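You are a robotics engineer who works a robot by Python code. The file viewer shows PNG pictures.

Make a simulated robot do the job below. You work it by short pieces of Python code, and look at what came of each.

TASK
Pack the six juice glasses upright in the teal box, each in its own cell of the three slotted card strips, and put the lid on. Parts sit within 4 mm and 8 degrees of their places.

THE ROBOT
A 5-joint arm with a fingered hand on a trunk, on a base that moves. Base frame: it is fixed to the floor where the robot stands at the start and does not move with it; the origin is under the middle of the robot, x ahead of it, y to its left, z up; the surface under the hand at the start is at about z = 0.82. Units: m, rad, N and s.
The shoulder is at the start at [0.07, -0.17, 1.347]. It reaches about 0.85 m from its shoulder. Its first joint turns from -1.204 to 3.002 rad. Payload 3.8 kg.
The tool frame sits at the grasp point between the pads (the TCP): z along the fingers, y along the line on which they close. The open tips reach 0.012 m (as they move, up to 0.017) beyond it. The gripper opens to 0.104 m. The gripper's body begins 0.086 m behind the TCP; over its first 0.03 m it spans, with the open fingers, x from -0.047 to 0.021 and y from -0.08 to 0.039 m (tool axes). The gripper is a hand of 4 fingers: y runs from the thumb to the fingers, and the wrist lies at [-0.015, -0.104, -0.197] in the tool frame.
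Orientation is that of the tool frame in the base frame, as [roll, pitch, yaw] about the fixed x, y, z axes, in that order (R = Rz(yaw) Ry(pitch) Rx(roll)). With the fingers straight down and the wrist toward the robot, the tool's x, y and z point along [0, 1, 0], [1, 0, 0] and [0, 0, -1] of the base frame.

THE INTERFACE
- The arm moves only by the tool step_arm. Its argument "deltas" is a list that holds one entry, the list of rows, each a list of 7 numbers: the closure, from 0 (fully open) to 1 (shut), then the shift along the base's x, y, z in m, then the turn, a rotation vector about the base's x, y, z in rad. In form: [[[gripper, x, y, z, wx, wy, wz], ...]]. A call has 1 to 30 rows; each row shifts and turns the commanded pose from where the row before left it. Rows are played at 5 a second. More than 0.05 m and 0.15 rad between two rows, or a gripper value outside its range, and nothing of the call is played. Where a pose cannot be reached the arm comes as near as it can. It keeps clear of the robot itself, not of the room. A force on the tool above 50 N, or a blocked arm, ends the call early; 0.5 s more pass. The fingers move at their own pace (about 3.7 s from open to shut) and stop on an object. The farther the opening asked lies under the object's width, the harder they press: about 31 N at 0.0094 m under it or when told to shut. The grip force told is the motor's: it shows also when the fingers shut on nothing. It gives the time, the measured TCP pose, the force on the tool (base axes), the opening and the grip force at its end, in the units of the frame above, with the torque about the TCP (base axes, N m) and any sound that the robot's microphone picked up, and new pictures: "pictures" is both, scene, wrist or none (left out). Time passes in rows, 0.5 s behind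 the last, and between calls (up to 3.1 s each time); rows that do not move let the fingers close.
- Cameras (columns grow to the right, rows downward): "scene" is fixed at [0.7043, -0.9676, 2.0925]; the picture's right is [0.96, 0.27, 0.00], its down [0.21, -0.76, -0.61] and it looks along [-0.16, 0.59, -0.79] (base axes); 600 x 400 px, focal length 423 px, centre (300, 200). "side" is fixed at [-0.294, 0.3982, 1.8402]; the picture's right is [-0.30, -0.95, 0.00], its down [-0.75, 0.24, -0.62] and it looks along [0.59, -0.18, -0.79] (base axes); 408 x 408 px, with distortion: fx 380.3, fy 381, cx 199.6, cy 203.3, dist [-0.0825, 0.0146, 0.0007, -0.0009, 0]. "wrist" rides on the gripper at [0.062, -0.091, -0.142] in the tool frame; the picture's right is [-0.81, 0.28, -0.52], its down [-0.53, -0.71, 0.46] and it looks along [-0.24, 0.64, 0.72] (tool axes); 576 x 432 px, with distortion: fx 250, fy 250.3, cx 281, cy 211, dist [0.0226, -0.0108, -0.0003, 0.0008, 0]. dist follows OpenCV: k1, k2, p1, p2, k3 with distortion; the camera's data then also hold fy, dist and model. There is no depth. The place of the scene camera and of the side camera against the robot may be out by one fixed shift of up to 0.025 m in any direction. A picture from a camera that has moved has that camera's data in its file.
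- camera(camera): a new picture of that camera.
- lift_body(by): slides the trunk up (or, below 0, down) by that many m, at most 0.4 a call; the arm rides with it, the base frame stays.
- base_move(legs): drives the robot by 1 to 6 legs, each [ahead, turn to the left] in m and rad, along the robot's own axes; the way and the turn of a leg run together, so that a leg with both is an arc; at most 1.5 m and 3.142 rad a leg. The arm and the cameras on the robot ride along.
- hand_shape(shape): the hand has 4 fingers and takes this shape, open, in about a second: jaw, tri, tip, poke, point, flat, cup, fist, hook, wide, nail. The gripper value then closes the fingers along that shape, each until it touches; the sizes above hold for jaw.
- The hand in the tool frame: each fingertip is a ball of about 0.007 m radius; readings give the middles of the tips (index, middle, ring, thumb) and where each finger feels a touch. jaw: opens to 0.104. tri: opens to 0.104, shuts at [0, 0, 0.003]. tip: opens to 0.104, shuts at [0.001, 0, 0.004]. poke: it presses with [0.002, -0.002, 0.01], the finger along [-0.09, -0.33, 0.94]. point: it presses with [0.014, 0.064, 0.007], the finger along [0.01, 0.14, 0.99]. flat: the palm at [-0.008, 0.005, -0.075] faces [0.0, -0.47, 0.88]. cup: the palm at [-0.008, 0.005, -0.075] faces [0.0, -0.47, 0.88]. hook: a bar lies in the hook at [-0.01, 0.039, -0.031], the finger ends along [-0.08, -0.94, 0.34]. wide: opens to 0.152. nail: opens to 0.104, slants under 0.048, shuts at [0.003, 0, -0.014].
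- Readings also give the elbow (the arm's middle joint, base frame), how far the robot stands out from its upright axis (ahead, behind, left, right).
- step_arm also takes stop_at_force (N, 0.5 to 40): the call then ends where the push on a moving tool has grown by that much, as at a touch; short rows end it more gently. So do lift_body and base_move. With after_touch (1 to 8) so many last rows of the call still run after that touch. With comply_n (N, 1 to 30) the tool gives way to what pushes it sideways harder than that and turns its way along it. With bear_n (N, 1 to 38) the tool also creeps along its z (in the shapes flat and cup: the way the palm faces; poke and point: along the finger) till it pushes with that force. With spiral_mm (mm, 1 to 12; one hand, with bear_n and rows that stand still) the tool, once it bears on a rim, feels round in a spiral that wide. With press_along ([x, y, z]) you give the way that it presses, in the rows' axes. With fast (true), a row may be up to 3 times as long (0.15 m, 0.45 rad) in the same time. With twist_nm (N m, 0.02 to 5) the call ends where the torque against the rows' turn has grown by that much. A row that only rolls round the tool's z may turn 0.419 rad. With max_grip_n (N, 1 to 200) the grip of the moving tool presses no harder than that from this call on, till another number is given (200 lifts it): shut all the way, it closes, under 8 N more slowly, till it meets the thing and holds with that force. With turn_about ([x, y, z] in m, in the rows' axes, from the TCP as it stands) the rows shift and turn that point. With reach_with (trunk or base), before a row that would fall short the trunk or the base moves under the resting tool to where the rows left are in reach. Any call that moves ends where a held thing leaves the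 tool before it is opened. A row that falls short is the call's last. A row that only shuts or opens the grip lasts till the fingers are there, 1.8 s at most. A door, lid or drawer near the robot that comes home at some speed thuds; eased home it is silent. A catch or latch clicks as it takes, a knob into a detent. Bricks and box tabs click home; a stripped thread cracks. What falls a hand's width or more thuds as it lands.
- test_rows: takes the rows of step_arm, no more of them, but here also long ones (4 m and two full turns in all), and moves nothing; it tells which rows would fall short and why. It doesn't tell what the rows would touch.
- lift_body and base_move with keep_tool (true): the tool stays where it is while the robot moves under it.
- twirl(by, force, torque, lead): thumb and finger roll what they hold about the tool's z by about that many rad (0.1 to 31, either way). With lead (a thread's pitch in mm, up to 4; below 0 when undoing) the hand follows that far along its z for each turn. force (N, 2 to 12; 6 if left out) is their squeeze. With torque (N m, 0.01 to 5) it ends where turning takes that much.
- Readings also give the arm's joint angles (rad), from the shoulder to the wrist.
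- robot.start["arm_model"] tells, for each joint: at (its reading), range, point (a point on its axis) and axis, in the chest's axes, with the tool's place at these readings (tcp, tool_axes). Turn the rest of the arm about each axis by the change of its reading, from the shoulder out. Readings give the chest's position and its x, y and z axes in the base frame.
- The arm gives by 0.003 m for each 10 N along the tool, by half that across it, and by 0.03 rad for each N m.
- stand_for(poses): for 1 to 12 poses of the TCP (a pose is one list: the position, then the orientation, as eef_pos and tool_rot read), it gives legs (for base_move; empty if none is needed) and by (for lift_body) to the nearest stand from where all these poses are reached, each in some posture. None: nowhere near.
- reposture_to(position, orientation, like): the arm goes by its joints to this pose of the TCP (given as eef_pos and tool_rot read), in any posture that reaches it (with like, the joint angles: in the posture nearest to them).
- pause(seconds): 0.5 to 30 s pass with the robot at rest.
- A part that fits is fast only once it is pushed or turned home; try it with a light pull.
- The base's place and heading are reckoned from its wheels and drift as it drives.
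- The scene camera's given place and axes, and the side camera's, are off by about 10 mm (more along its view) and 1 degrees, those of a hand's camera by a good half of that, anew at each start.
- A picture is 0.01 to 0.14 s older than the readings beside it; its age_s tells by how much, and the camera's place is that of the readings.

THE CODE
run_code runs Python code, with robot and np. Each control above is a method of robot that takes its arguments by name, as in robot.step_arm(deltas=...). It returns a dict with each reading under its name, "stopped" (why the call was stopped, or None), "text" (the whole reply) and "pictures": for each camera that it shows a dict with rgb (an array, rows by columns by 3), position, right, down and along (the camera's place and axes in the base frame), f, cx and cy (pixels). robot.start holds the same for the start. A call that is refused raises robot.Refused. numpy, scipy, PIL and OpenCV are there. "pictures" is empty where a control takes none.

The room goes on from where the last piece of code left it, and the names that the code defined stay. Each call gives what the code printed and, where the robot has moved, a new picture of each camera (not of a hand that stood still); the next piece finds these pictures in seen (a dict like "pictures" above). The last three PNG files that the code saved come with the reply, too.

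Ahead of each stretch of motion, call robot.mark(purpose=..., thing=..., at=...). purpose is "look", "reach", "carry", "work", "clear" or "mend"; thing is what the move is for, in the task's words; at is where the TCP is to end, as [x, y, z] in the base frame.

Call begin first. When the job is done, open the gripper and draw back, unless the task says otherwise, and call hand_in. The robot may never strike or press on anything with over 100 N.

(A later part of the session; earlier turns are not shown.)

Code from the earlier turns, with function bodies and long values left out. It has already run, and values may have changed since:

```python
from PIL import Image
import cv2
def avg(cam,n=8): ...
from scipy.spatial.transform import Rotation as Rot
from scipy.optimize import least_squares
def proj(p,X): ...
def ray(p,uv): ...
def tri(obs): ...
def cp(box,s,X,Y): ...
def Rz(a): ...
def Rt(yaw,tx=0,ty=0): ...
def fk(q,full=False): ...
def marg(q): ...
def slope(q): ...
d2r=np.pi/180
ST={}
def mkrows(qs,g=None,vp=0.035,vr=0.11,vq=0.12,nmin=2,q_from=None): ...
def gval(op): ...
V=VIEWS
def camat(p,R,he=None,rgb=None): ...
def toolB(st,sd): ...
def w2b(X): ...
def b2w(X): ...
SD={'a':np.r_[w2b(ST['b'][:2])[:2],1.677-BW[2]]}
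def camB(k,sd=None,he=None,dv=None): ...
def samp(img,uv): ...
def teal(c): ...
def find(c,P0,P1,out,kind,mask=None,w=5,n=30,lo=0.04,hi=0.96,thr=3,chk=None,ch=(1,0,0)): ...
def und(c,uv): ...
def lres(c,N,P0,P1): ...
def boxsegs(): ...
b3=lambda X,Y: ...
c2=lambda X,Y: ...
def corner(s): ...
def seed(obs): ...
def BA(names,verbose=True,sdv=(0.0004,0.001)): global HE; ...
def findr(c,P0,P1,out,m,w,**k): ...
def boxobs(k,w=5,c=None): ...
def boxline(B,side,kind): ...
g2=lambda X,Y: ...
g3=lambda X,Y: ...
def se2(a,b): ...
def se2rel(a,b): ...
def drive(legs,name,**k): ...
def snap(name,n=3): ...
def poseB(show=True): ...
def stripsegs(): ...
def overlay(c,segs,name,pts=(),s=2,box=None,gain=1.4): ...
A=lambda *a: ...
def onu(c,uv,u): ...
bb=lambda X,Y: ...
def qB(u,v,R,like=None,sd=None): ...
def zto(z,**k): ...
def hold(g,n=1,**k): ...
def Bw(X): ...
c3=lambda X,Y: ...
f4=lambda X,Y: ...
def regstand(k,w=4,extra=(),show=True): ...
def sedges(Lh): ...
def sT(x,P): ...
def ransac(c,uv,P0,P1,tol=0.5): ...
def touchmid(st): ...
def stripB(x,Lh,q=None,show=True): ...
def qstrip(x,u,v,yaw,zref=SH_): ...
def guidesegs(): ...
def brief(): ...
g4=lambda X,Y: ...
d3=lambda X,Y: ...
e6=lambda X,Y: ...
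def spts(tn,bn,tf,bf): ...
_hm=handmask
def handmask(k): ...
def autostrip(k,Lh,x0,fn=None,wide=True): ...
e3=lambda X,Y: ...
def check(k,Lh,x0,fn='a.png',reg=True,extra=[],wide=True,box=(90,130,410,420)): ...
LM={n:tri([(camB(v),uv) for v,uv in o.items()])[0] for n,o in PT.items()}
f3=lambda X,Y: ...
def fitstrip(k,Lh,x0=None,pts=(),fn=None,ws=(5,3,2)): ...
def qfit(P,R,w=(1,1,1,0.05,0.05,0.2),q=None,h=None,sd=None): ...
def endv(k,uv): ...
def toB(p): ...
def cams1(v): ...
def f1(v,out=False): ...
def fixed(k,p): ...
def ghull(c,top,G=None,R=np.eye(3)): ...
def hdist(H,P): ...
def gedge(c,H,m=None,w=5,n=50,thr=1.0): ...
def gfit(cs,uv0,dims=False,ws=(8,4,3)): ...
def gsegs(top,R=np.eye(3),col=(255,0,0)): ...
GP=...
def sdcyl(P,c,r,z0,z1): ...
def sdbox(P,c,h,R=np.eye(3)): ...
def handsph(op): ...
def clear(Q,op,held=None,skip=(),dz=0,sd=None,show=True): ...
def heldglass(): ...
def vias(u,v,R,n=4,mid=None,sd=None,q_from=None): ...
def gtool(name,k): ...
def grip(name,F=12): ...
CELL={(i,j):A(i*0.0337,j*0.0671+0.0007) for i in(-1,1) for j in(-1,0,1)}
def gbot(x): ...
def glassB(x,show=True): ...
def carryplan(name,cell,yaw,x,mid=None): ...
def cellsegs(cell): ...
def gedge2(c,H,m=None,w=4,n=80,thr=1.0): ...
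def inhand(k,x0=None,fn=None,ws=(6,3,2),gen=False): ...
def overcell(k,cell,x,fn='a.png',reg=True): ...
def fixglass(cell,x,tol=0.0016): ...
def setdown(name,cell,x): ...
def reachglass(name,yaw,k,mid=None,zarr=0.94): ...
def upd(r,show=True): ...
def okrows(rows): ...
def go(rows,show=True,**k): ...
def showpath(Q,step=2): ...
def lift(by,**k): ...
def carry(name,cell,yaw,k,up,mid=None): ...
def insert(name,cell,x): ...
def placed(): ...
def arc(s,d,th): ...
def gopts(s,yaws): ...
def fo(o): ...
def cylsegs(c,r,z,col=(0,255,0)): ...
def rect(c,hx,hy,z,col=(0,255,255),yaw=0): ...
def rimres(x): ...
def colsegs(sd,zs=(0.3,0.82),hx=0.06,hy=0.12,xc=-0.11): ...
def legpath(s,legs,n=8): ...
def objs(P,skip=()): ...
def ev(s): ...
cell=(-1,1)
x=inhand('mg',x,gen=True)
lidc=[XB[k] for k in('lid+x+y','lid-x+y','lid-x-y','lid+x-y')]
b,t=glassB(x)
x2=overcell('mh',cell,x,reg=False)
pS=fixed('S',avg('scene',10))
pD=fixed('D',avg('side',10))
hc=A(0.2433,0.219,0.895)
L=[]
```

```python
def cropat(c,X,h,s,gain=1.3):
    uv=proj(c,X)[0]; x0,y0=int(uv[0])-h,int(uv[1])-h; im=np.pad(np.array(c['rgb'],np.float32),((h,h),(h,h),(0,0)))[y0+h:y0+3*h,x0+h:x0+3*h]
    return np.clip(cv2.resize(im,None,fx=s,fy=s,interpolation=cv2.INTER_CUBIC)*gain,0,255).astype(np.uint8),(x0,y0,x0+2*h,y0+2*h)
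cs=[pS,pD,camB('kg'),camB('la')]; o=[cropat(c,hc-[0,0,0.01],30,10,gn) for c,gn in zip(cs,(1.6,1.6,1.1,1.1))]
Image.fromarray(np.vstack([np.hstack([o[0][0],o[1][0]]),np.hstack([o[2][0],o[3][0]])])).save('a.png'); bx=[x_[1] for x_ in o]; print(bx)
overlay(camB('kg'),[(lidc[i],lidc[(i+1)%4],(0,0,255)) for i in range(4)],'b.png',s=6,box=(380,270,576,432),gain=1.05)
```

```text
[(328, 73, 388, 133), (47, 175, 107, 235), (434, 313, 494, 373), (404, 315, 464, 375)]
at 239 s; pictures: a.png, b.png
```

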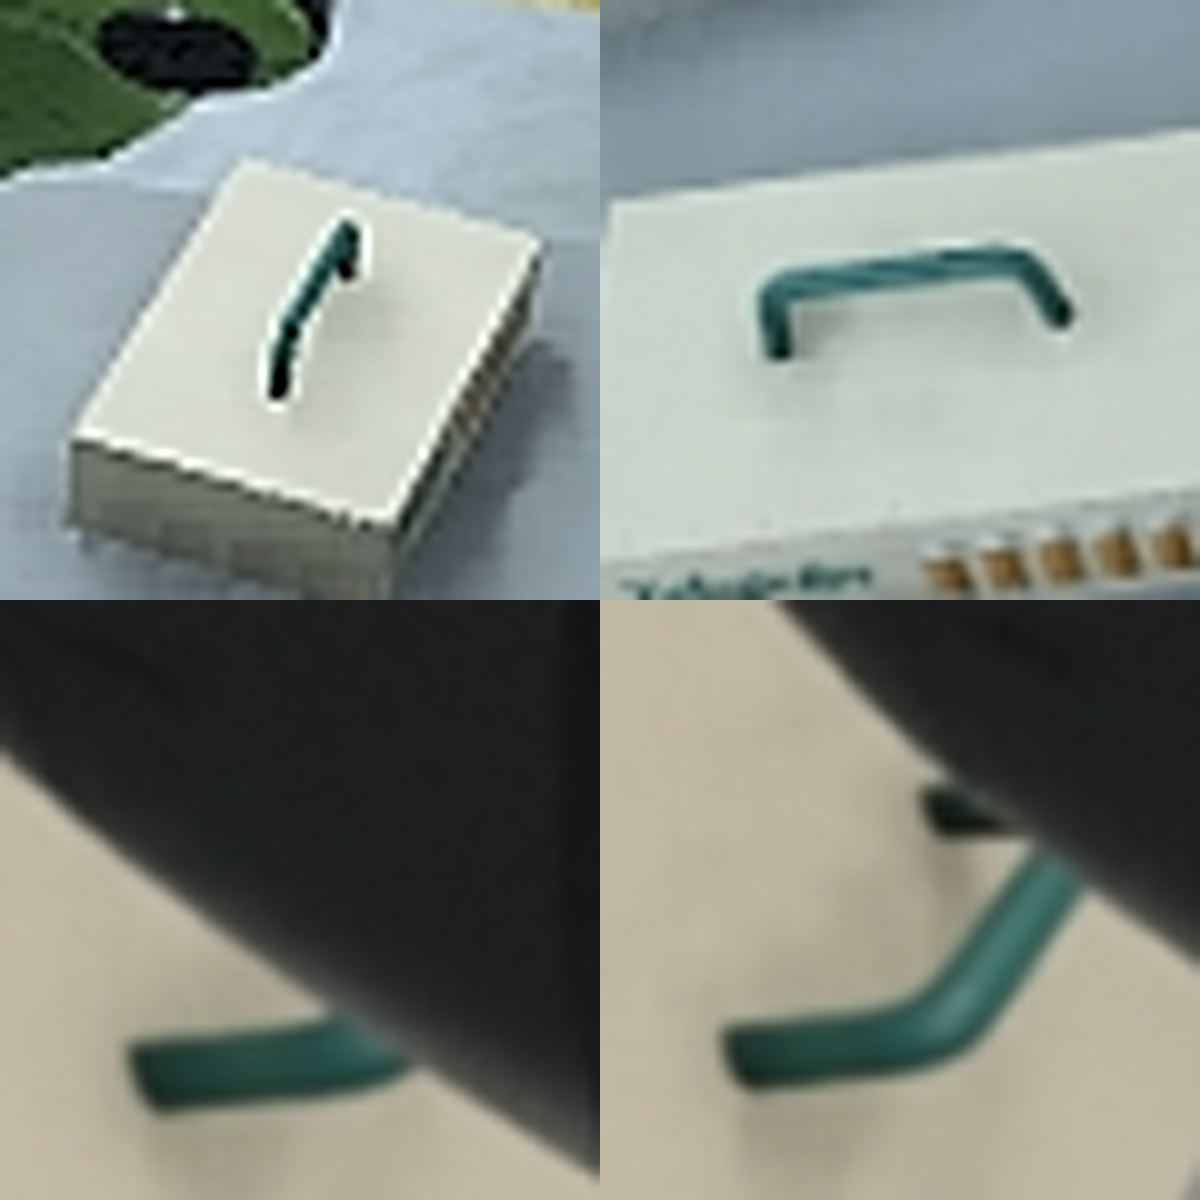

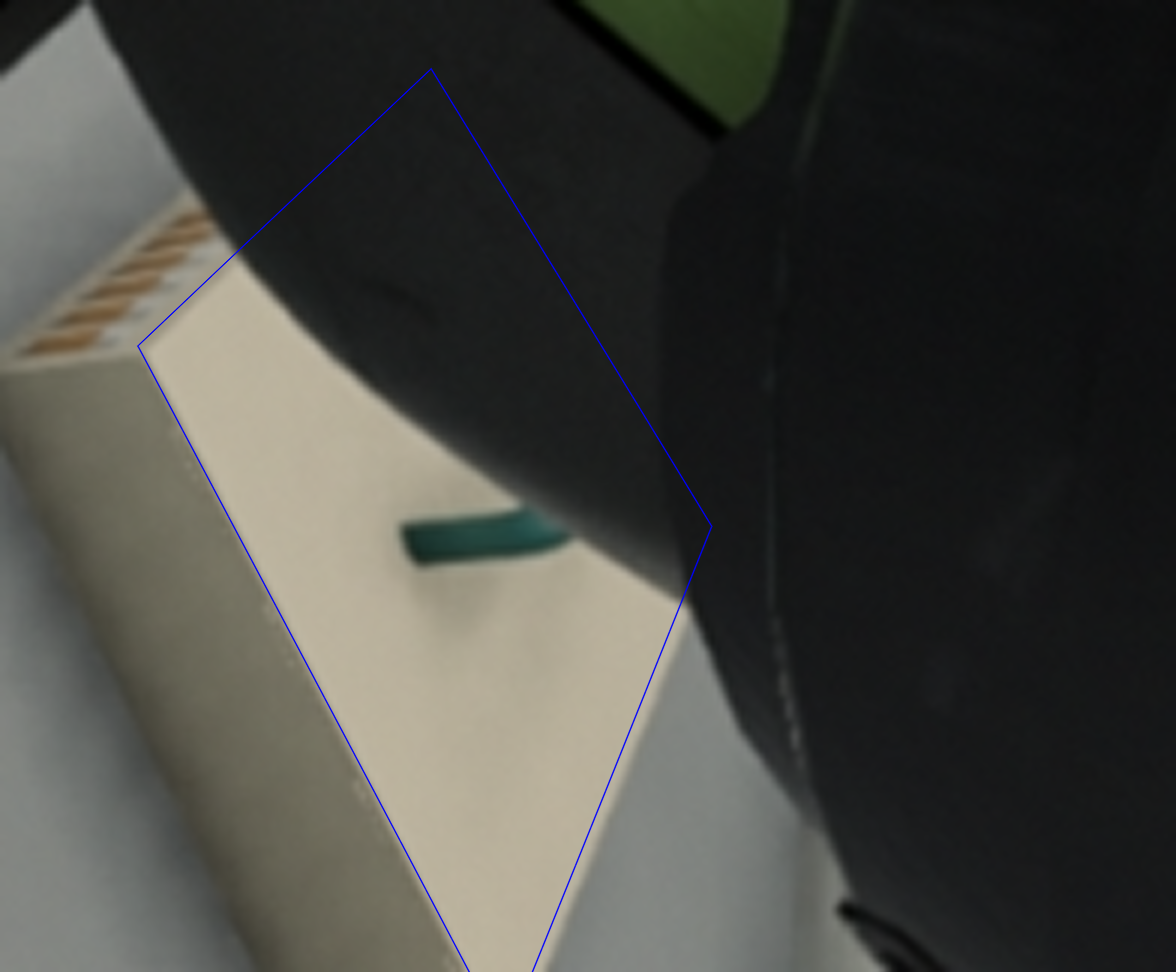

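```python
def T(i,X,Y): return (cs[i],cp(bx[i],10,X-600*(i%2),Y-600*(i//2)))
print('bend -v',tri([T(0,287,338),T(1,1022,260),T(3,945,1038)]))
print('bend +v',tri([T(0,350,228),T(1,772,285)]))
print('foot -v',tri([T(0,279,392),T(1,1062,317),T(2,155,1076),T(3,748,1058)]))
print('foot +v',tri([T(0,346,270),T(1,778,350),T(3,942,812)]))
last=None
for k in V:
    st=V[k].get('st',{})
    if st.get('opening',1)<0.02 and 'fingertips' in st:
        t_=np.round(np.array(st['fingertips'])*1000,1).tolist()
        if t_!=last: print(k,st['opening'],st['finger_force'],t_)
        last=t_
```

```text
bend -v (array([0.2361, 0.1797, 0.9028]), [array([ 0.3, -0.4]), array([ 0.3, -0.2]), array([-1.5, -0.7])])
bend +v (array([0.2532, 0.2563, 0.9047]), [array([ 0.1, -0.1]), array([0.1, 0.1])])
foot -v (array([0.2349, 0.1745, 0.874 ]), [array([0. , 0.2]), array([-0. , -0.4]), array([-0.6, -0.8]), array([-0. , -0.4])])
foot +v (array([0.2541, 0.2627, 0.8746]), [array([0.1, 0.4]), array([ 0.1, -0.2]), array([ 0.2, -1.1])])
b4 0.0 19.9 [[8.1, 3.9, 3.5], [-8.2, 5.5, 2.5], [-25.3, -7.2, -55.4], [0.0, -9.7, 2.6]]
b5 0.0 19.6 [[8.1, 3.1, 3.6], [-14.1, 4.1, 3.9], [-25.3, -4.5, -66.1], [0.0, -9.7, 2.6]]
c1 0.0 20.1 [[9.3, 2.4, 3.5], [-7.0, 5.8, 4.5], [-25.3, -4.5, -66.1], [-1.2, -7.5, 2.0]]
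c2 0.0 20.1 [[9.3, 2.4, 3.5], [-9.4, 6.1, 4.8], [-25.3, -4.5, -66.1], [-2.0, -8.3, 0.9]]
c3 0.0 20.2 [[9.3, 2.4, 3.5], [-9.9, 5.8, 4.6], [-25.3, -4.5, -66.1], [-1.7, -7.3, 1.8]]
c4 0.0 20.0 [[9.5, 3.1, 3.4], [-10.8, 5.6, 3.7], [-25.3, -4.5, -66.1], [-0.1, -8.1, 2.7]]
c5 0.0 10.1 [[7.8, 3.6, 4.3], [-7.9, 4.5, 4.4], [-25.3, -4.5, -66.1], [-0.1, -8.1, 2.7]]
c6 0.0 7.9 [[9.4, 4.0, 4.9], [-9.1, 5.6, 4.5], [-25.3, -4.5, -66.1], [1.1, -9.3, 3.7]]
c8 0.0 7.3 [[9.0, 4.2, 5.1], [-9.1, 5.6, 4.5], [-25.3, -4.5, -66.1], [1.1, -9.3, 3.7]]
c9 0.0 8.1 [[9.2, 3.4, 3.2], [-9.1, 5.6, 4.5], [-25.3, -4.5, -66.1], [1.1, -9.3, 3.7]]
d3 0.0 8.2 [[9.7, 3.2, 3.3], [-8.7, 4.1, 3.3], [-24.9, -6.7, -59.0], [0.7, -9.7, 3.1]]
d4 0.0 8.2 [[9.2, 2.0, 4.1], [-8.9, 4.9, 4.2], [-25.3, -4.1, -64.7], [0.7, -9.7, 3.1]]
d5 0.0 16.2 [[9.2, 2.0, 4.1], [-8.9, 4.9, 4.2], [-25.3, -4.1, -64.7], [0.0, -9.0, 3.0]]
e1 0.0 16.2 [[4.1, 4.7, 4.7], [-8.2, 2.8, 4.7], [-25.3, -4.1, -64.7], [0.2, -8.0, 3.5]]
e2 0.0 9.6 [[9.1, 4.8, 5.0], [-8.6, 5.1, 3.6], [-25.3, -4.1, -64.7], [0.2, -8.0, 3.5]]
e3 0.0 9.5 [[10.0, 3.1, 3.7], [-8.6, 5.1, 3.6], [-25.3, -4.1, -64.7], [0.2, -8.9, 3.2]]
e4 0.0 9.0 [[10.0, 3.1, 3.7], [-8.3, 4.9, 4.9], [-25.3, -4.1, -64.7], [1.9, -8.7, 2.2]]
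e5 0.0 8.8 [[10.1, 4.9, 4.6], [-8.3, 4.9, 4.9], [-25.3, -4.1, -64.7], [1.9, -8.7, 2.2]]
f3 0.0 13.7 [[7.5, 5.2, 4.3], [-9.6, 4.6, 3.4], [-24.7, -6.9, -61.5], [-0.3, -8.0, 2.1]]
f4 0.0 14.0 [[7.5, 5.2, 4.3], [-9.6, 4.6, 3.4], [-24.7, -4.1, -65.6], [-0.3, -8.0, 2.1]]
g2 0.0 14.3 [[9.3, 4.6, 4.4], [-9.6, 4.6, 3.4], [-24.7, -4.1, -65.6], [0.2, -8.5, 3.2]]
g3 0.0 13.8 [[9.2, 3.9, 3.9], [-9.6, 4.6, 3.4], [-24.7, -4.1, -65.6], [0.2, -8.5, 3.2]]
g7 0.0 6.3 [[9.7, 4.5, 5.1], [-8.9, 5.6, 3.3], [-25.7, -6.1, -59.4], [0.1, -8.7, 3.0]]
at 239 s; pictures: none, as the robot has not moved
```

```python
lift(0.045); snap('mj')
LID=dict(c=A(0.2445,0.2185,0.873),yaw=-12.6*d2r,a=0.073,b=0.107,h=0.052)
robot.mark(purpose='reach',thing='lid',at=Bw([0.2445,0.2185,0.904]))
R=Rt(LID['yaw']+np.pi); t=LID['c'][:2]-(R@A(0,-0.002,0))[:2]
qs=vias(*t,R,mid=(-0.01,0.01)); rows,Q=mkrows(qs,gval(0.036),vr=0.12); print(len(rows),min(map(marg,Q)),slope(qs[-1])); showpath(Q,3); assert clear(Q,0.067)>0.012
go(rows,False); brief(); print(ST['short']); snap('na',4); poseB()
def lidpts(L,R=None):
    R=Rz(L['yaw']) if R is None else R
    return np.array([[L['c']+R@A(sx*L['a'],sy*L['b'],-z) for sx,sy in((1,1),(-1,1),(-1,-1),(1,-1))] for z in(0,L['h'])])
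def lidsegs(L,R=None,col=(0,0,255)):
    P=lidpts(L,R); R=Rz(L['yaw']) if R is None else R; Hh=[L['c']+R@A(0,y,z) for y,z in((-0.045,0),(-0.04,0.031),(0.04,0.031),(0.045,0))]
    return [(P[k,i],P[k,(i+1)%4],col) for k in(0,1) for i in range(4)]+[(P[0,i],P[1,i],col) for i in range(4)]+[(Hh[i],Hh[i+1],(255,0,0)) for i in range(3)]
overlay(camB('na'),boxsegs()+placed()+lidsegs(LID),'a.png',s=2,gain=1.1)
```

```text
t 240.3 op 0.0667 F 0.0 force [0.1, 0.5, -0.2] tips [0.0092, 0.0397, 0.0037] [-0.0074, 0.0398, 0.0041] [0.0005, -0.0426, 0.0027] None
16 0.0749200000000001 2.398732442508868
[0.262 0.365 0.944] tilt 1.1 yaw 139.2 m 0.07
[0.3   0.4   0.935] tilt 0.8 yaw 144.7 m 0.09
[0.359 0.445 0.942] tilt 0.8 yaw 152.9 m 0.11
[0.419 0.484 0.971] tilt 0.4 yaw 160.2 m 0.11
[0.476 0.517 1.023] tilt 0.2 yaw 166.8 m 0.12
[0.52  0.538 1.093] tilt 0.0 yaw 171.7 m 0.13
[0.525 0.54  1.104] tilt 0.0 yaw 172.3 m 0.13
clearance [('g1', (0.0122, 4, 6)), ('g6', (0.0193, 2, 0)), ('g5', (0.025, 0, 6))]
z window -0.003 0.006
t 244.1 op 0.0346 F 0.0 force [-0.4, 0.5, -0.5] tips [0.0094, 0.0255, 0.0041] [-0.0095, 0.0253, 0.0049] [-0.0002, -0.0257, 0.003] None
False
B: TCP [0.2409 0.2199 1.1047] yaw 167.49 tilt x,y [0.02 0.23] offs [-0.0001  0.0012 -0.0004] [-0.     -0.0002 -0.0019]
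at 244 s; pictures: scene, wrist, side, a.png
```

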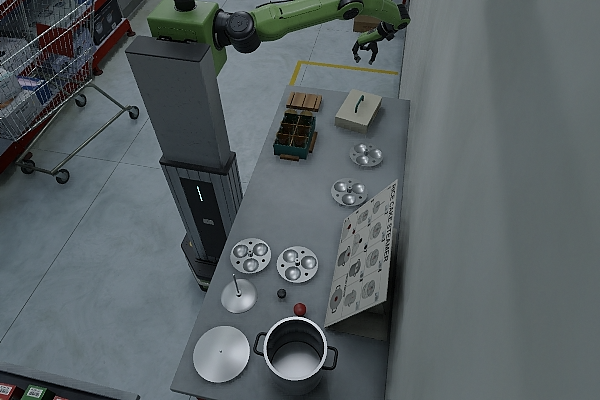

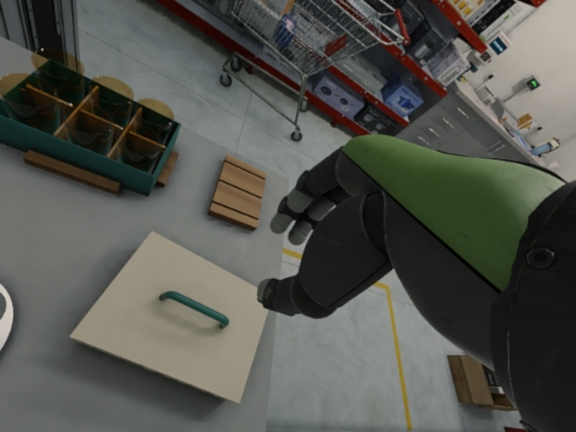

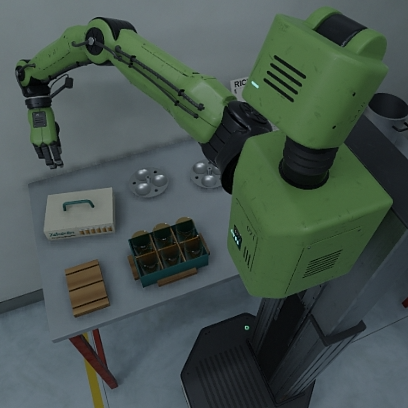

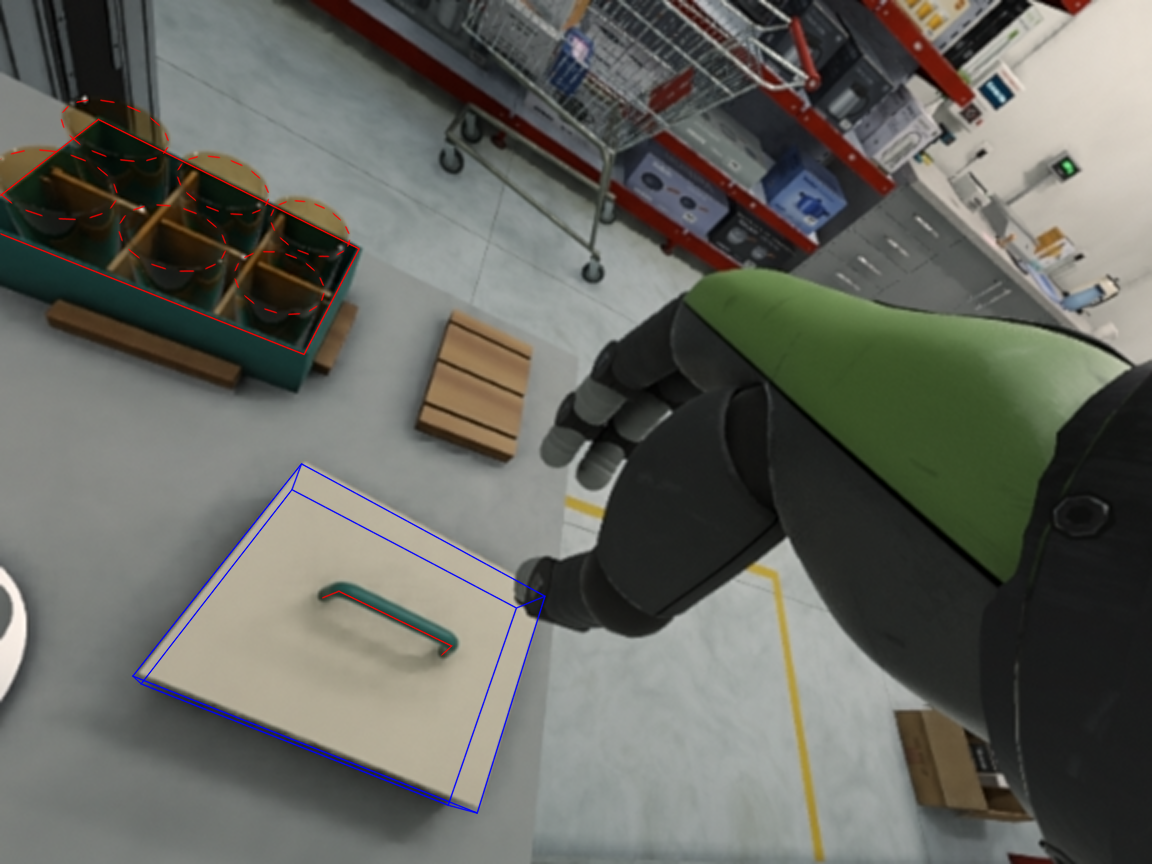

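```python
def lidedges(c,L,mask=None,w=5,R=None,ch=(1,0,-1),thr=2,n=40):
    P=lidpts(L,R)[0]; o=[]
    for i in range(4):
        P0,P1=P[i],P[(i+1)%4]; out=(P0+P1)/2-L['c']; out/=np.linalg.norm(out)
        uv=find(c,P0,P1,out,-1,mask,w,n=n,thr=thr,ch=ch)
        if len(uv)>4:
            uv,N=ransac(c,uv,P0,P1)
            if len(uv)>4: o.append((i,uv,N))
    return o
def unl(x): return dict(c=x[:3],yaw=x[3],a=x[4],b=x[5],h=0.052)
def lidfit(views,L,ws=(6,3),sz=0.001,ch=(1,0,0)):
    x0=np.r_[L['c'],L['yaw'],L['a'],L['b']]; x=x0.copy()
    for w in ws:
        O=[lidedges(c,unl(x),m,w,ch=ch) for c,m in views]
        def f(x):
            P=lidpts(unl(x))[0]; return np.concatenate([lres(c,N,P[i],P[(i+1)%4])/0.3/np.sqrt(len(N)/3) for (c,m),o in zip(views,O) for i,uv,N in o]+[(x-x0)/[0.01,0.01,sz,0.05,0.003,0.003]])
        x=least_squares(f,x,x_scale=0.01,loss='soft_l1').x
    P=lidpts(unl(x))[0]; print('lid',x[:3],np.degrees(x[3]).round(2),x[4:],[[(i,len(N),round(float(lres(c,N,P[i],P[(i+1)%4]).mean()),2),round(float(lres(c,N,P[i],P[(i+1)%4]).std()),2)) for i,uv,N in o] for (c,m),o in zip(views,O)])
    return unl(x),O
LID,O=lidfit([(camB('na'),handmask('na'))],LID)
p,R=poseB(); print('lid in tool',(R.T@(LID['c']-p)*1000).round(1))
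overlay(camB('na'),lidsegs(LID)[:4]+lidsegs(LID)[-3:],'a.png',np.vstack([o[1] for o in O[0]]),s=5,box=(50,215,300,420),gain=1.1)
```

```text
lid [0.2421 0.2195 0.873 ] -12.42 [0.0733 0.1066] [[(0, 31, 0.0, 0.06), (1, 31, 0.0, 0.08), (2, 40, 0.0, 0.07), (3, 40, 0.0, 0.12)]]
B: TCP [0.2409 0.2199 1.1047] yaw 167.49 tilt x,y [0.02 0.23] offs [-0.0001  0.0012 -0.0004] [-0.     -0.0002 -0.0019]
lid in tool [ -0.8  -1.1 231.7]
at 244 s; pictures: a.png
```

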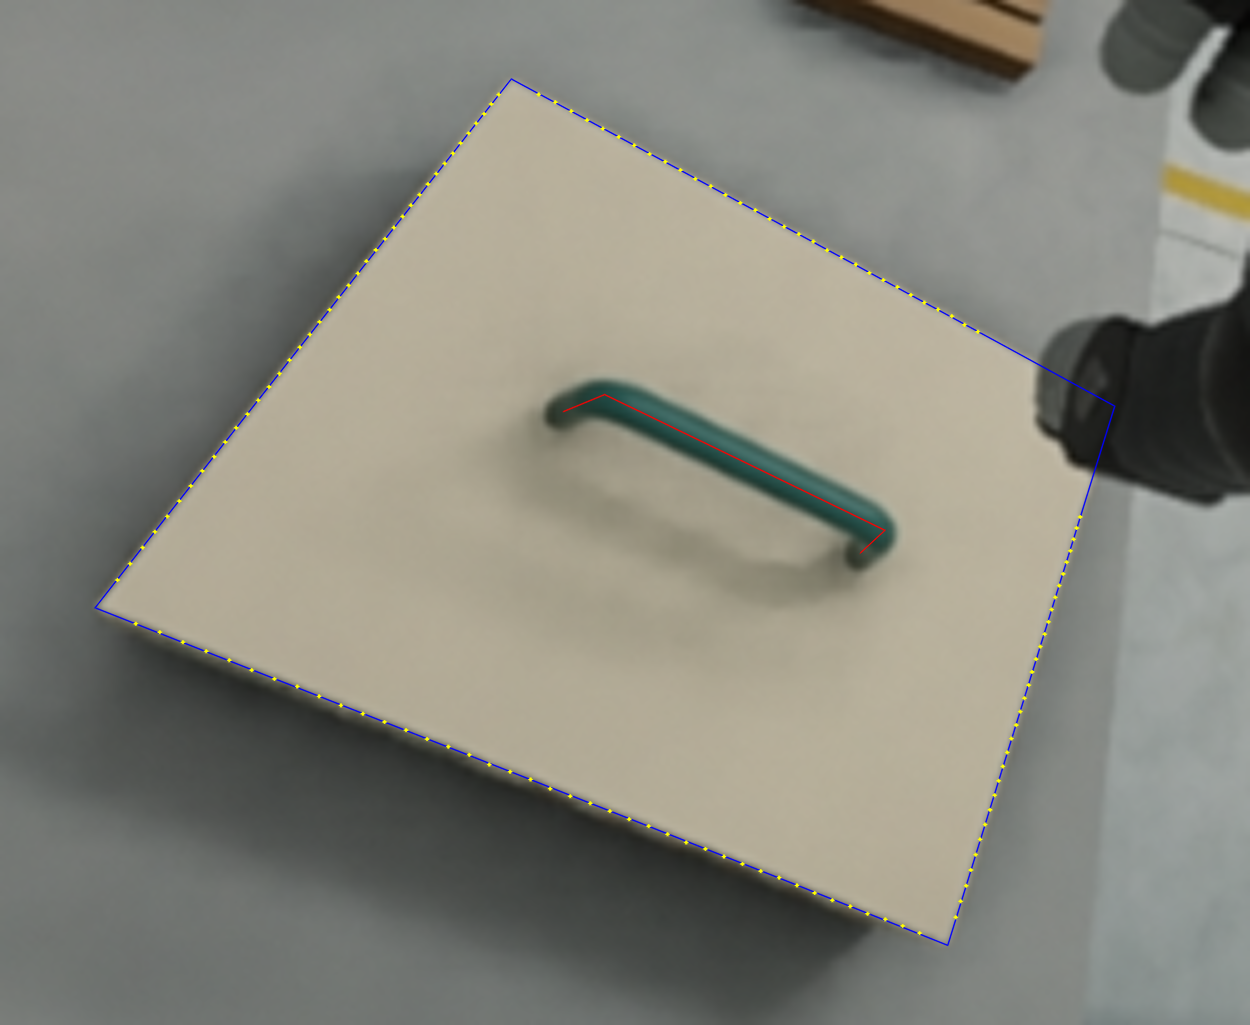

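```python
zto(0.9055); snap('nb',4); p,R=poseB()
LID,O=lidfit([(camB('na'),handmask('na')),(camB('nb'),handmask('nb'))],LID,sz=0.003); print('lid in tool',(R.T@(LID['c']-p)*1000).round(1))
overlay(camB('nb'),boxsegs()+lidsegs(LID)[:4]+lidsegs(LID)[-3:],'a.png',np.vstack([o[1] for o in O[1]]),s=2,gain=1.1)
```

```text
t 246.9 op 0.0346 F 0.1 force [0.3, -0.2, -0.6] tips [0.0094, 0.0255, 0.0041] [-0.0095, 0.0253, 0.0049] [-0.0002, -0.0257, 0.003] None
B: TCP [0.241  0.2196 0.9061] yaw 167.33 tilt x,y [-0.09  0.23] offs [-0.0014  0.0012  0.0009] [ 0.0018 -0.0025 -0.0001]
lid [0.2423 0.22   0.8717] -12.47 [0.0738 0.107 ] [[(0, 32, -0.23, 0.06), (1, 30, 0.11, 0.09), (2, 40, 0.16, 0.09), (3, 40, -0.69, 0.12)], [(0, 27, 0.17, 0.17), (1, 17, -0.08, 0.07), (2, 40, -0.07, 0.1), (3, 38, 0.34, 0.15)]]
lid in tool [-0.8 -1.2 34.4]
at 247 s; pictures: scene, wrist, side, a.png
```

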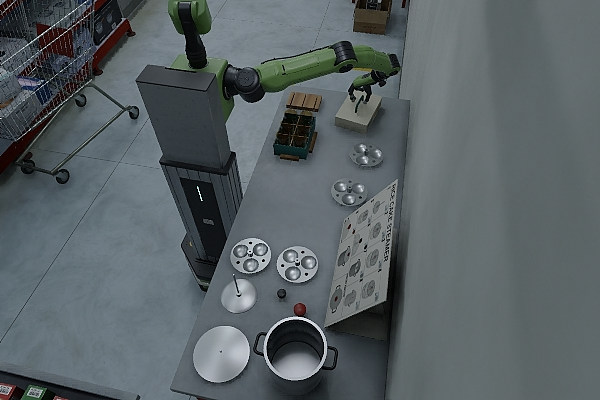

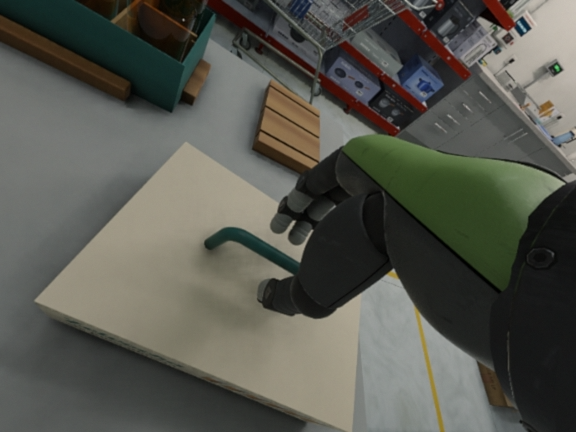

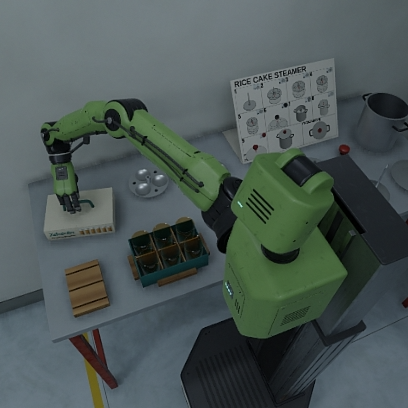

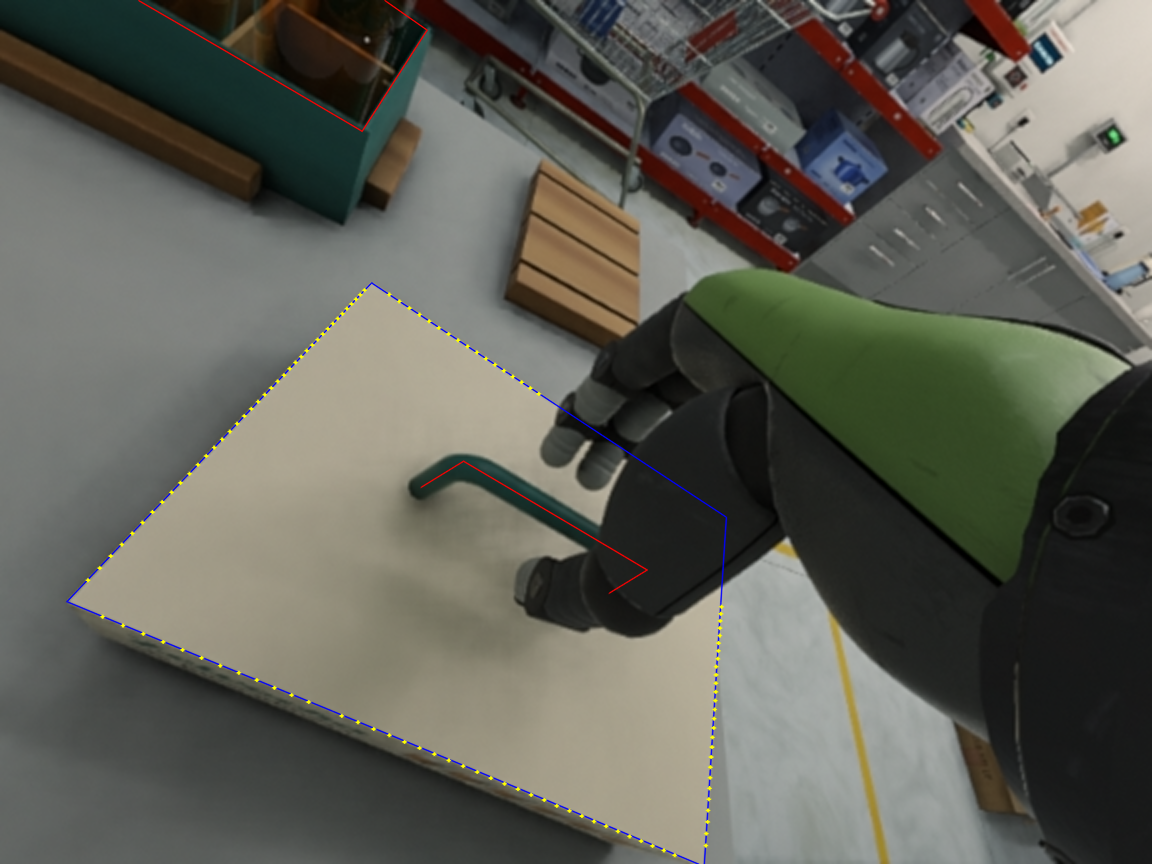

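```python
def barfit(k,L,R=None,c=None):
    c=camB(k) if c is None else c; R=Rz(L['yaw']) if R is None else R; E=[]
    for sgn in(1,-1):
        P0=L['c']+R@A(sgn*0.006,-0.03,0.033); P1=L['c']+R@A(sgn*0.006,0.02,0.033)
        uv=find(c,P0,P1,R@A(sgn,0,0),1,handmask(k),5,n=20); E.append(ransac(c,uv,P0,P1)[0])
    def f(x):
        P=L['c']+R@A(0,0,x[0]); d=R[:,1]; return [abs((P-c['position'])@np.cross(ray(c,uv),d))/np.linalg.norm(np.cross(ray(c,uv),d))-x[1] for e in E for uv in e]
    r=least_squares(f,[0.033,0.005],x_scale=0.001); print(k,'bar height,radius',r.x,np.abs(r.fun).max()); return r.x
barfit('na',LID); hb,rb=barfit('nb',LID); p,R=poseB(); print('bar in tool',(R.T@(LID['c']+[0,0,hb]-p)*1000).round(1))
```

```text
na bar height,radius [0.0337 0.0047] 0.00024508251044579824
nb bar height,radius [0.0314 0.0047] 6.33613681258402e-05
B: TCP [0.241  0.2196 0.9061] yaw 167.33 tilt x,y [-0.09  0.23] offs [-0.0014  0.0012  0.0009] [ 0.0018 -0.0025 -0.0001]
bar in tool [-0.7 -1.2  3. ]
at 247 s; pictures: none, as the robot has not moved
```

```python
lift(-0.004); hold(1.0,2,max_grip_n=14); snap('nc',4); p,R=poseB()
FLL=np.array([[0,-1,0],[-1,0,0],[0,0,-1.0]])   # lid axes in the tool frame
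print(np.round(Rt(np.pi).T,2))
def lidtool(k,y0,ws=(5,3),fn=None,extra_mask=None):
    c=camat(np.zeros(3),np.eye(3),rgb=V[k]['rgb']); V[k].pop('occ',None); m=_hm(k)|handmask(k); y=np.array(y0,float); RL=lambda y:Rot.from_rotvec(y[3:]).as_matrix()@FLL; LL=lambda y:dict(LID,c=y[:3])
    for w in ws:
        P=lidpts(LL(y),RL(y))[0]; O=[]
        for i in range(4):
            P0,P1=P[i],P[(i+1)%4]; out=(P0+P1)/2-y[:3]; out/=np.linalg.norm(out); best_=None
            uv=find(c,P0,P1,out,-1,m,w,n=40,thr=2,ch=(1,0,0))
            if len(uv)>4:
                uv,N=ransac(c,uv,P0,P1)
                if len(uv)>4: O.append((i,uv,N))
        def f(y):
            P=lidpts(LL(y),RL(y))[0]; return np.concatenate([lres(c,N,P[i],P[(i+1)%4])/0.2/np.sqrt(len(N)/3) for i,uv,N in O]+[(y-y0)/[0.005,0.005,0.005,0.1,0.1,0.1]])
        y=least_squares(f,y,x_scale=0.01,loss='soft_l1').x
    P=lidpts(LL(y),RL(y))[0]; print(k,'lid in tool mm',(y[:3]*1000).round(1),'rot deg',np.degrees(y[3:]).round(2),[(i,len(N),round(float(lres(c,N,P[i],P[(i+1)%4]).mean()),2),round(float(lres(c,N,P[i],P[(i+1)%4]).std()),2)) for i,uv,N in O])
    V[k]['occ']=[cv2.convexHull(proj(c,lidpts(LL(y),RL(y)).reshape(-1,3)).astype(np.int32)).reshape(-1,2).tolist()]
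    if fn: overlay(c,lidsegs(LL(y),RL(y)),fn,np.vstack([o[1] for o in O]),s=2,gain=1.1)
    return y
y0=A(-0.0008,-0.0012,0.0344,0,0,0); yb=lidtool('nb',y0); y=lidtool('nc',yb-[0,0,0.004,0,0,0],ws=(8,3),fn='a.png')
```

```text
t 247.6 op 0.0346 F 0.1 force [0.4, -0.3, 0.2] tips [0.0094, 0.0255, 0.0041] [-0.0095, 0.0253, 0.0049] [-0.0002, -0.0257, 0.003] None
clock: 249.9 | eef_pos: [0.5248, 0.5416, 0.9003] | tool_rot: [-3.141, -0.006, -1.706] | force: [-0.1, 0.9, 0.6] | mean force: [-0.03, 0.01, 0.05] | wrist_torque: [0.01, 0.04, 0.02] | opening: 0.0007 | finger_force: 13.7 | fingertips: [[0.0076, 0.0032, 0.0041], [-0.009, 0.0035, 0.0029], [-0.0246, -0.007, -0.0619], [-0.0014, -0.0073, 0.0014]] | touch: [[0.0082, 0.003, -0.004], [-0.0092, 0.004, -0.0022], -, [-0.0005, -0.0047, -0.004]] | joint angles: [-1.023, 2.059, 0.0, 0.923, 0.0, 1.379, 0.876] | joints allow a turn about the tool's z of: [0.0, 0.0] | trunk travel left (down, up): [-0.623, 0.317] | robot x, y, heading: [0.0194, 0.0867, 1.64]
B: TCP [0.2411 0.2194 0.901 ] yaw 167.37 tilt x,y [0.   0.21] offs [ 0.      0.0009 -0.0002] [-0.0024 -0.0002 -0.0007]
[[-0. -1.  0.]
 [-1.  0.  0.]
 [ 0.  0. -1.]]
nb lid in tool mm [-0.8 -1.4 34.4] rot deg [-0.03 -0.37 -0.14] [(0, 27, 0.01, 0.16), (1, 17, -0.02, 0.09), (2, 40, 0.02, 0.12), (3, 37, -0.0, 0.1)]
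nc lid in tool mm [-2.9  0.4 25.3] rot deg [ -0.17  -2.02 -11.51] [(0, 22, 0.01, 0.22), (1, 20, 0.0, 0.09), (2, 40, -0.03, 0.2), (3, 34, -0.04, 0.32)]
at 250 s; pictures: scene, wrist, side, a.png
```

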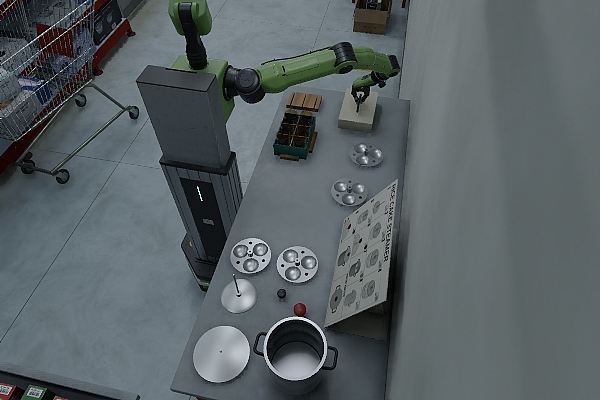

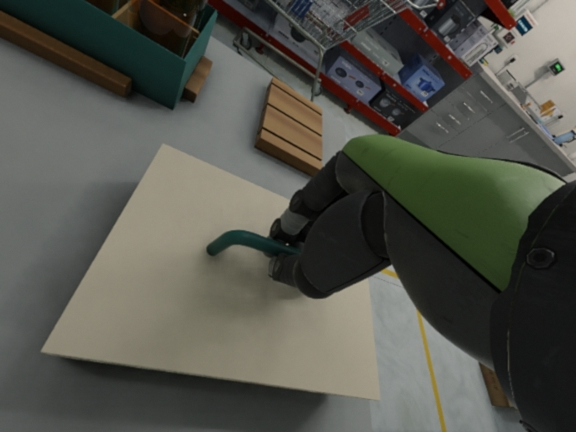

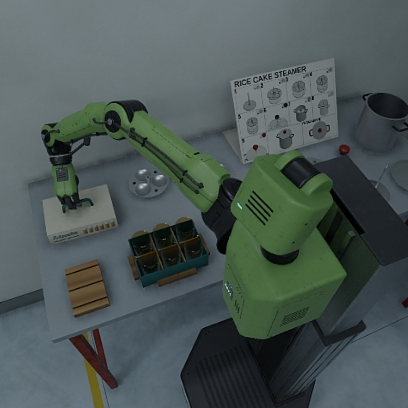

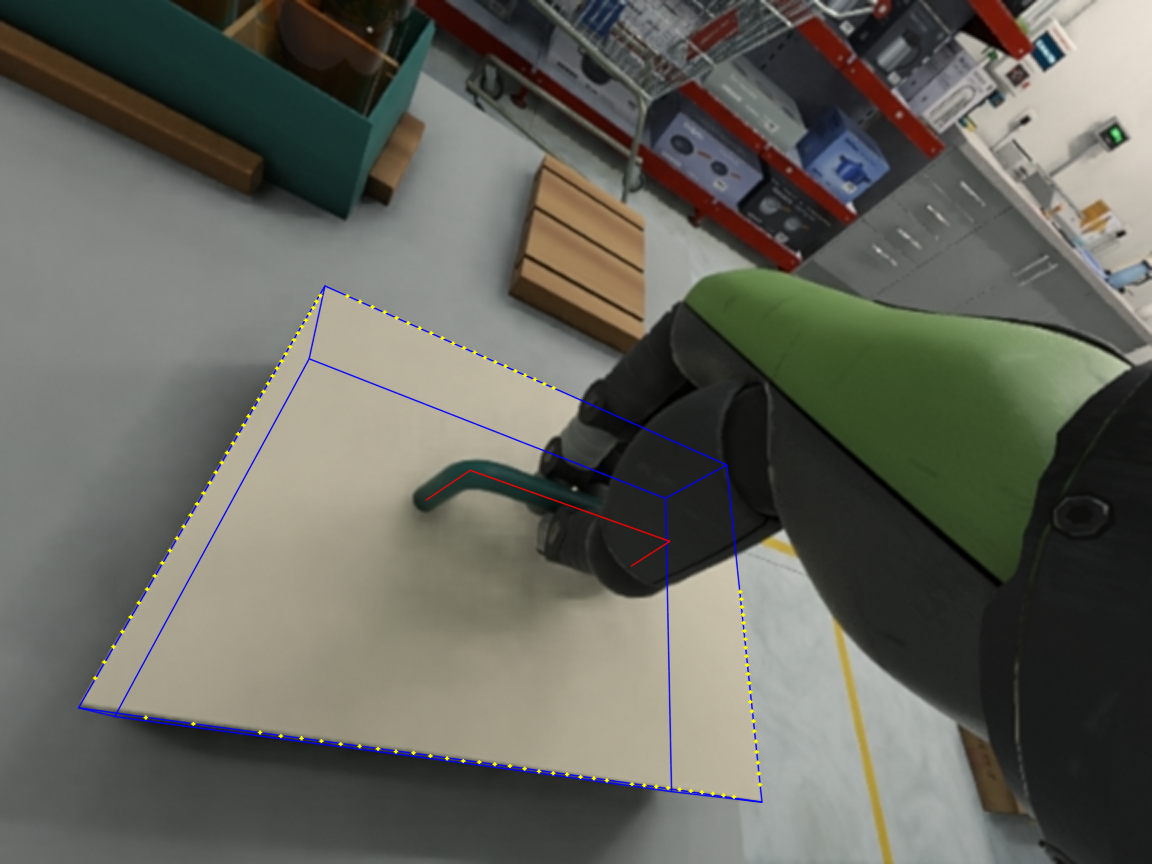

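```python
snap('nd',3); y=lidtool('nd',y); brief()
RL=lambda y:Rot.from_rotvec(y[3:]).as_matrix()@FLL
def heldlid(y):
    P=lidpts(dict(LID,c=y[:3]),RL(y))[1]; X=np.vstack([np.linspace(P[i],P[(i+1)%4],12)[:-1] for i in range(4)]); return np.c_[X,np.zeros(len(X))]
def lidB(y,show=True):
    p,R=poseB(False); Rl=R@RL(y); t=p+R@y[:3]; b=t-Rl[:,2]*LID['h']; e=Rot.from_matrix(Rl).as_rotvec()
    if show: print('lid top',(t*1000).round(1),'mouth',(b*1000).round(1),'rot deg',np.degrees(e).round(2))
    return t,b,e
def lidtarget(y):
    R=RL(y).T; return -(R@y[:3])[:2],R
lidB(y); s=arc(SD['i'],-0.195,0); t,R=lidtarget(y)
qs=vias(*t,R,sd=s); rows,Q=mkrows(qs,vp=0.03); print(len(rows),min(map(marg,Q)),slope(qs[-1])); showpath(Q,2)
for up in(0.18,0.2,0.22): clear(Q,0.0,heldlid(y),skip=('lid',),dz=up,sd=s)
```

```text
nd lid in tool mm [-2.9  0.4 25.3] rot deg [ -0.12  -1.98 -11.54] [(0, 22, 0.02, 0.21), (1, 20, -0.0, 0.09), (2, 40, -0.03, 0.22), (3, 34, -0.04, 0.32)]
t 249.9 op 0.0007 F 13.7 force [-0.1, 0.9, 0.6] tips [0.0076, 0.0032, 0.0041] [-0.009, 0.0035, 0.0029] [-0.0014, -0.0073, 0.0014] None
lid top [241.4 222.2 875.7] mouth [241.5 223.9 823.8] rot deg [ 1.77 -0.06 -1.09]
11 0.11584435707651997 1.3207969808367985
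[0.525 0.541 0.9  ] tilt 0.2 yaw 172.3 m 0.13
[0.503 0.537 0.872] tilt 0.4 yaw 172.5 m 0.12
[0.46  0.528 0.834] tilt 0.7 yaw 172.6 m 0.12
[0.408 0.518 0.812] tilt 1.1 yaw 172.8 m 0.13
[0.352 0.506 0.807] tilt 1.5 yaw 173.1 m 0.16
[0.301 0.496 0.819] tilt 1.9 yaw 173.3 m 0.21
[0.289 0.494 0.823] tilt 2.0 yaw 173.4 m 0.22
clearance [('g2', (-0.0017, 7, 36)), ('g4', (-0.0016, 8, 36)), ('g3', (-0.001, 7, 33))]
clearance [('g2', (0.0181, 7, 38)), ('g4', (0.0184, 8, 36)), ('g3', (0.019, 7, 33))]
clearance [('g2', (0.0381, 7, 38)), ('g4', (0.0384, 8, 36)), ('g3', (0.039, 7, 33))]
at 250 s; pictures: none, as the robot has not moved
```

```python
robot.mark(purpose='carry',thing='lid',at=Bw([0,0,0.943]))
lift(0.04); snap('ne',3); y=lidtool('ne',y,ws=(12,6,3),fn='a.png'); lidB(y); print(ST.get('touch'))
```

```text
t 251.1 op 0.0006 F 14.7 force [0.0, -0.2, -0.2] tips [0.0076, 0.0032, 0.0041] [-0.0083, 0.0038, 0.002] [-0.0014, -0.0073, 0.0014] None
ne lid in tool mm [-5.   2.3 24.8] rot deg [ -1.72  -7.06 -14.14] [(0, 21, 0.02, 0.16), (1, 21, -0.01, 0.07), (2, 40, -0.01, 0.11), (3, 40, -0.02, 0.24)]
lid top [239.9 224.6 916.2] mouth [239.  230.9 864.6] rot deg [6.92 0.99 1.43]
[[0.007, 0.0016, -0.004], [-0.0073, 0.0029, -0.002], None, [-0.0009, -0.0041, -0.004]]
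at 251 s; pictures: scene, wrist, side, a.png
```

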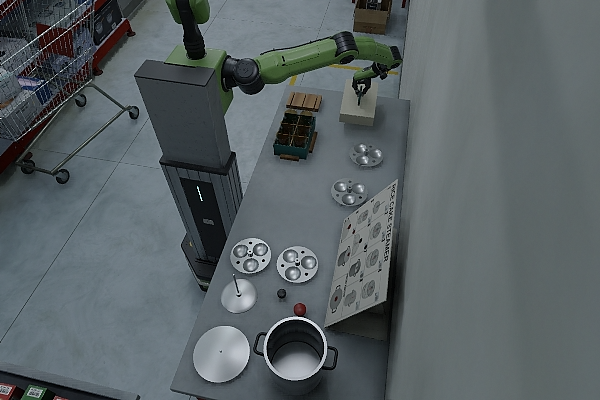

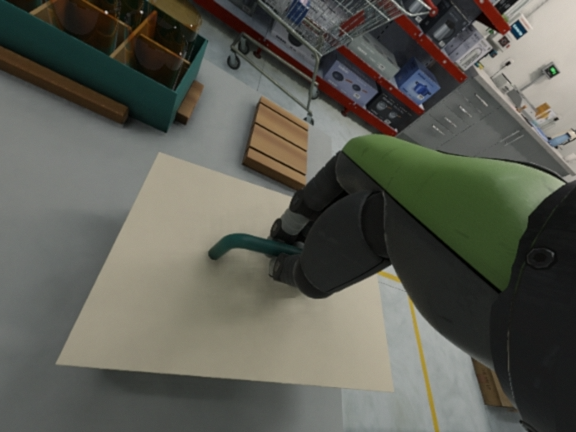

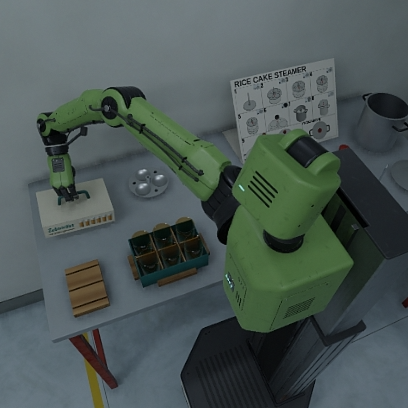

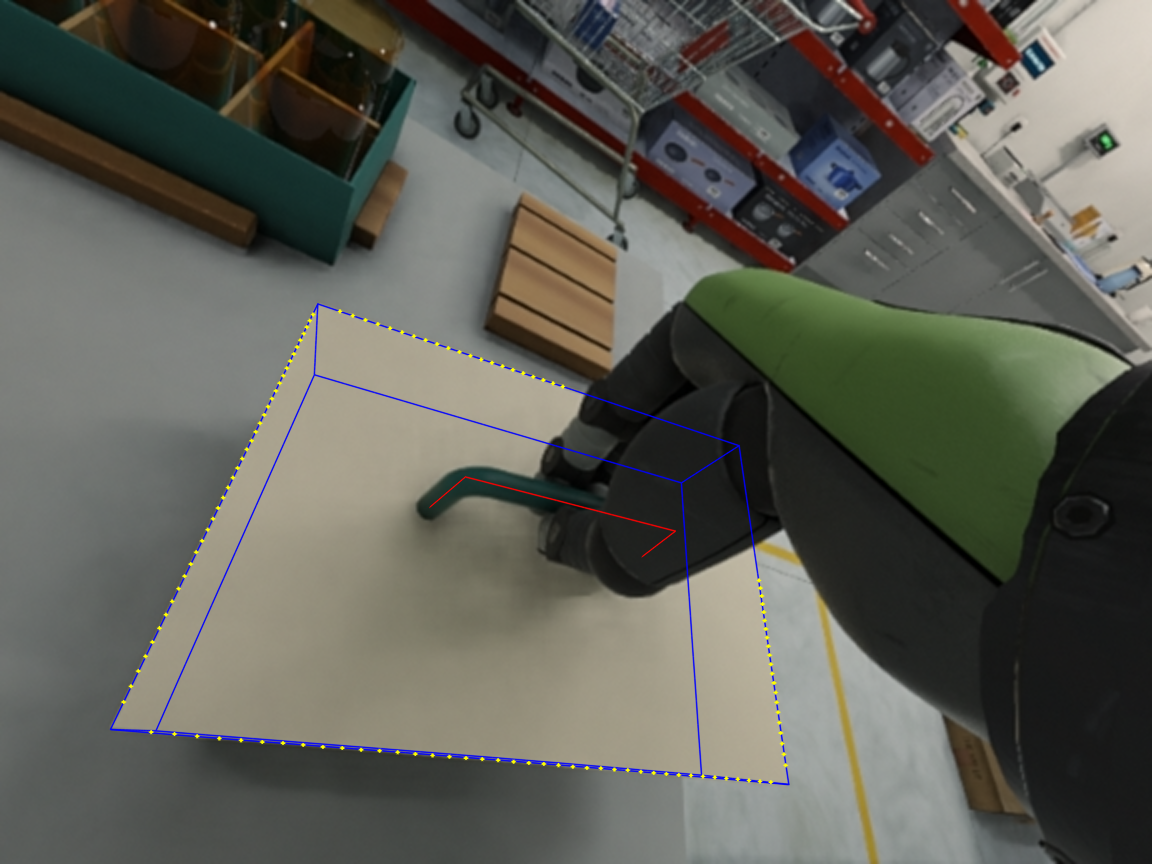

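```python
for i in range(2):
    upd(robot.pause(seconds=0.6),False); snap('nf%d'%i,2); y=lidtool('nf%d'%i,y,ws=(8,3)); brief()
t,R=lidtarget(y)
for d in(-0.17,-0.185,-0.2,-0.215):
    s=arc(SD['i'],d,0); qs=vias(*t,R,sd=s); rows,Q=mkrows(qs,vp=0.03); print(d,len(rows),min(map(marg,Q)),marg(qs[-1]),slope(qs[-1]),fk(qs[-1])[0])
```

```text
nf0 lid in tool mm [-5.   2.3 24.7] rot deg [ -1.68  -6.96 -14.11] [(0, 21, 0.01, 0.18), (1, 21, -0.01, 0.07), (2, 40, -0.01, 0.11), (3, 40, -0.02, 0.23)]
t 251.7 op 0.0006 F 13.9 force [0.3, 0.5, -0.7] tips [0.0076, 0.0032, 0.0041] [-0.0083, 0.0038, 0.002] [-0.0014, -0.0073, 0.0014] None
nf1 lid in tool mm [-4.3  2.5 24.7] rot deg [ -1.85  -6.14 -15.88] [(0, 20, 0.01, 0.2), (1, 21, -0.01, 0.1), (2, 40, -0.01, 0.13), (3, 39, -0.02, 0.25)]
t 252.2 op 0.0008 F 13.5 force [0.9, -0.5, -1.7] tips [0.0088, 0.003, 0.005] [-0.0092, 0.0039, 0.002] [-0.0014, -0.0073, 0.0014] None
-0.17 12 0.09449460550756483 0.14988781236226956 1.1046889717942654 [ 0.3589 -0.2984 -0.3743]
-0.185 12 0.10621818938839378 0.18466818865674517 1.2238721025883208 [ 0.3739 -0.2984 -0.359 ]
-0.2 11 0.11353270510193236 0.2218568145894929 1.372681165536192 [ 0.3889 -0.2984 -0.3418]
-0.215 11 0.12087475846018347 0.2622367266335234 1.5663694228558016 [ 0.4039 -0.2984 -0.3222]
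at 252 s; pictures: scene, wrist, side
```

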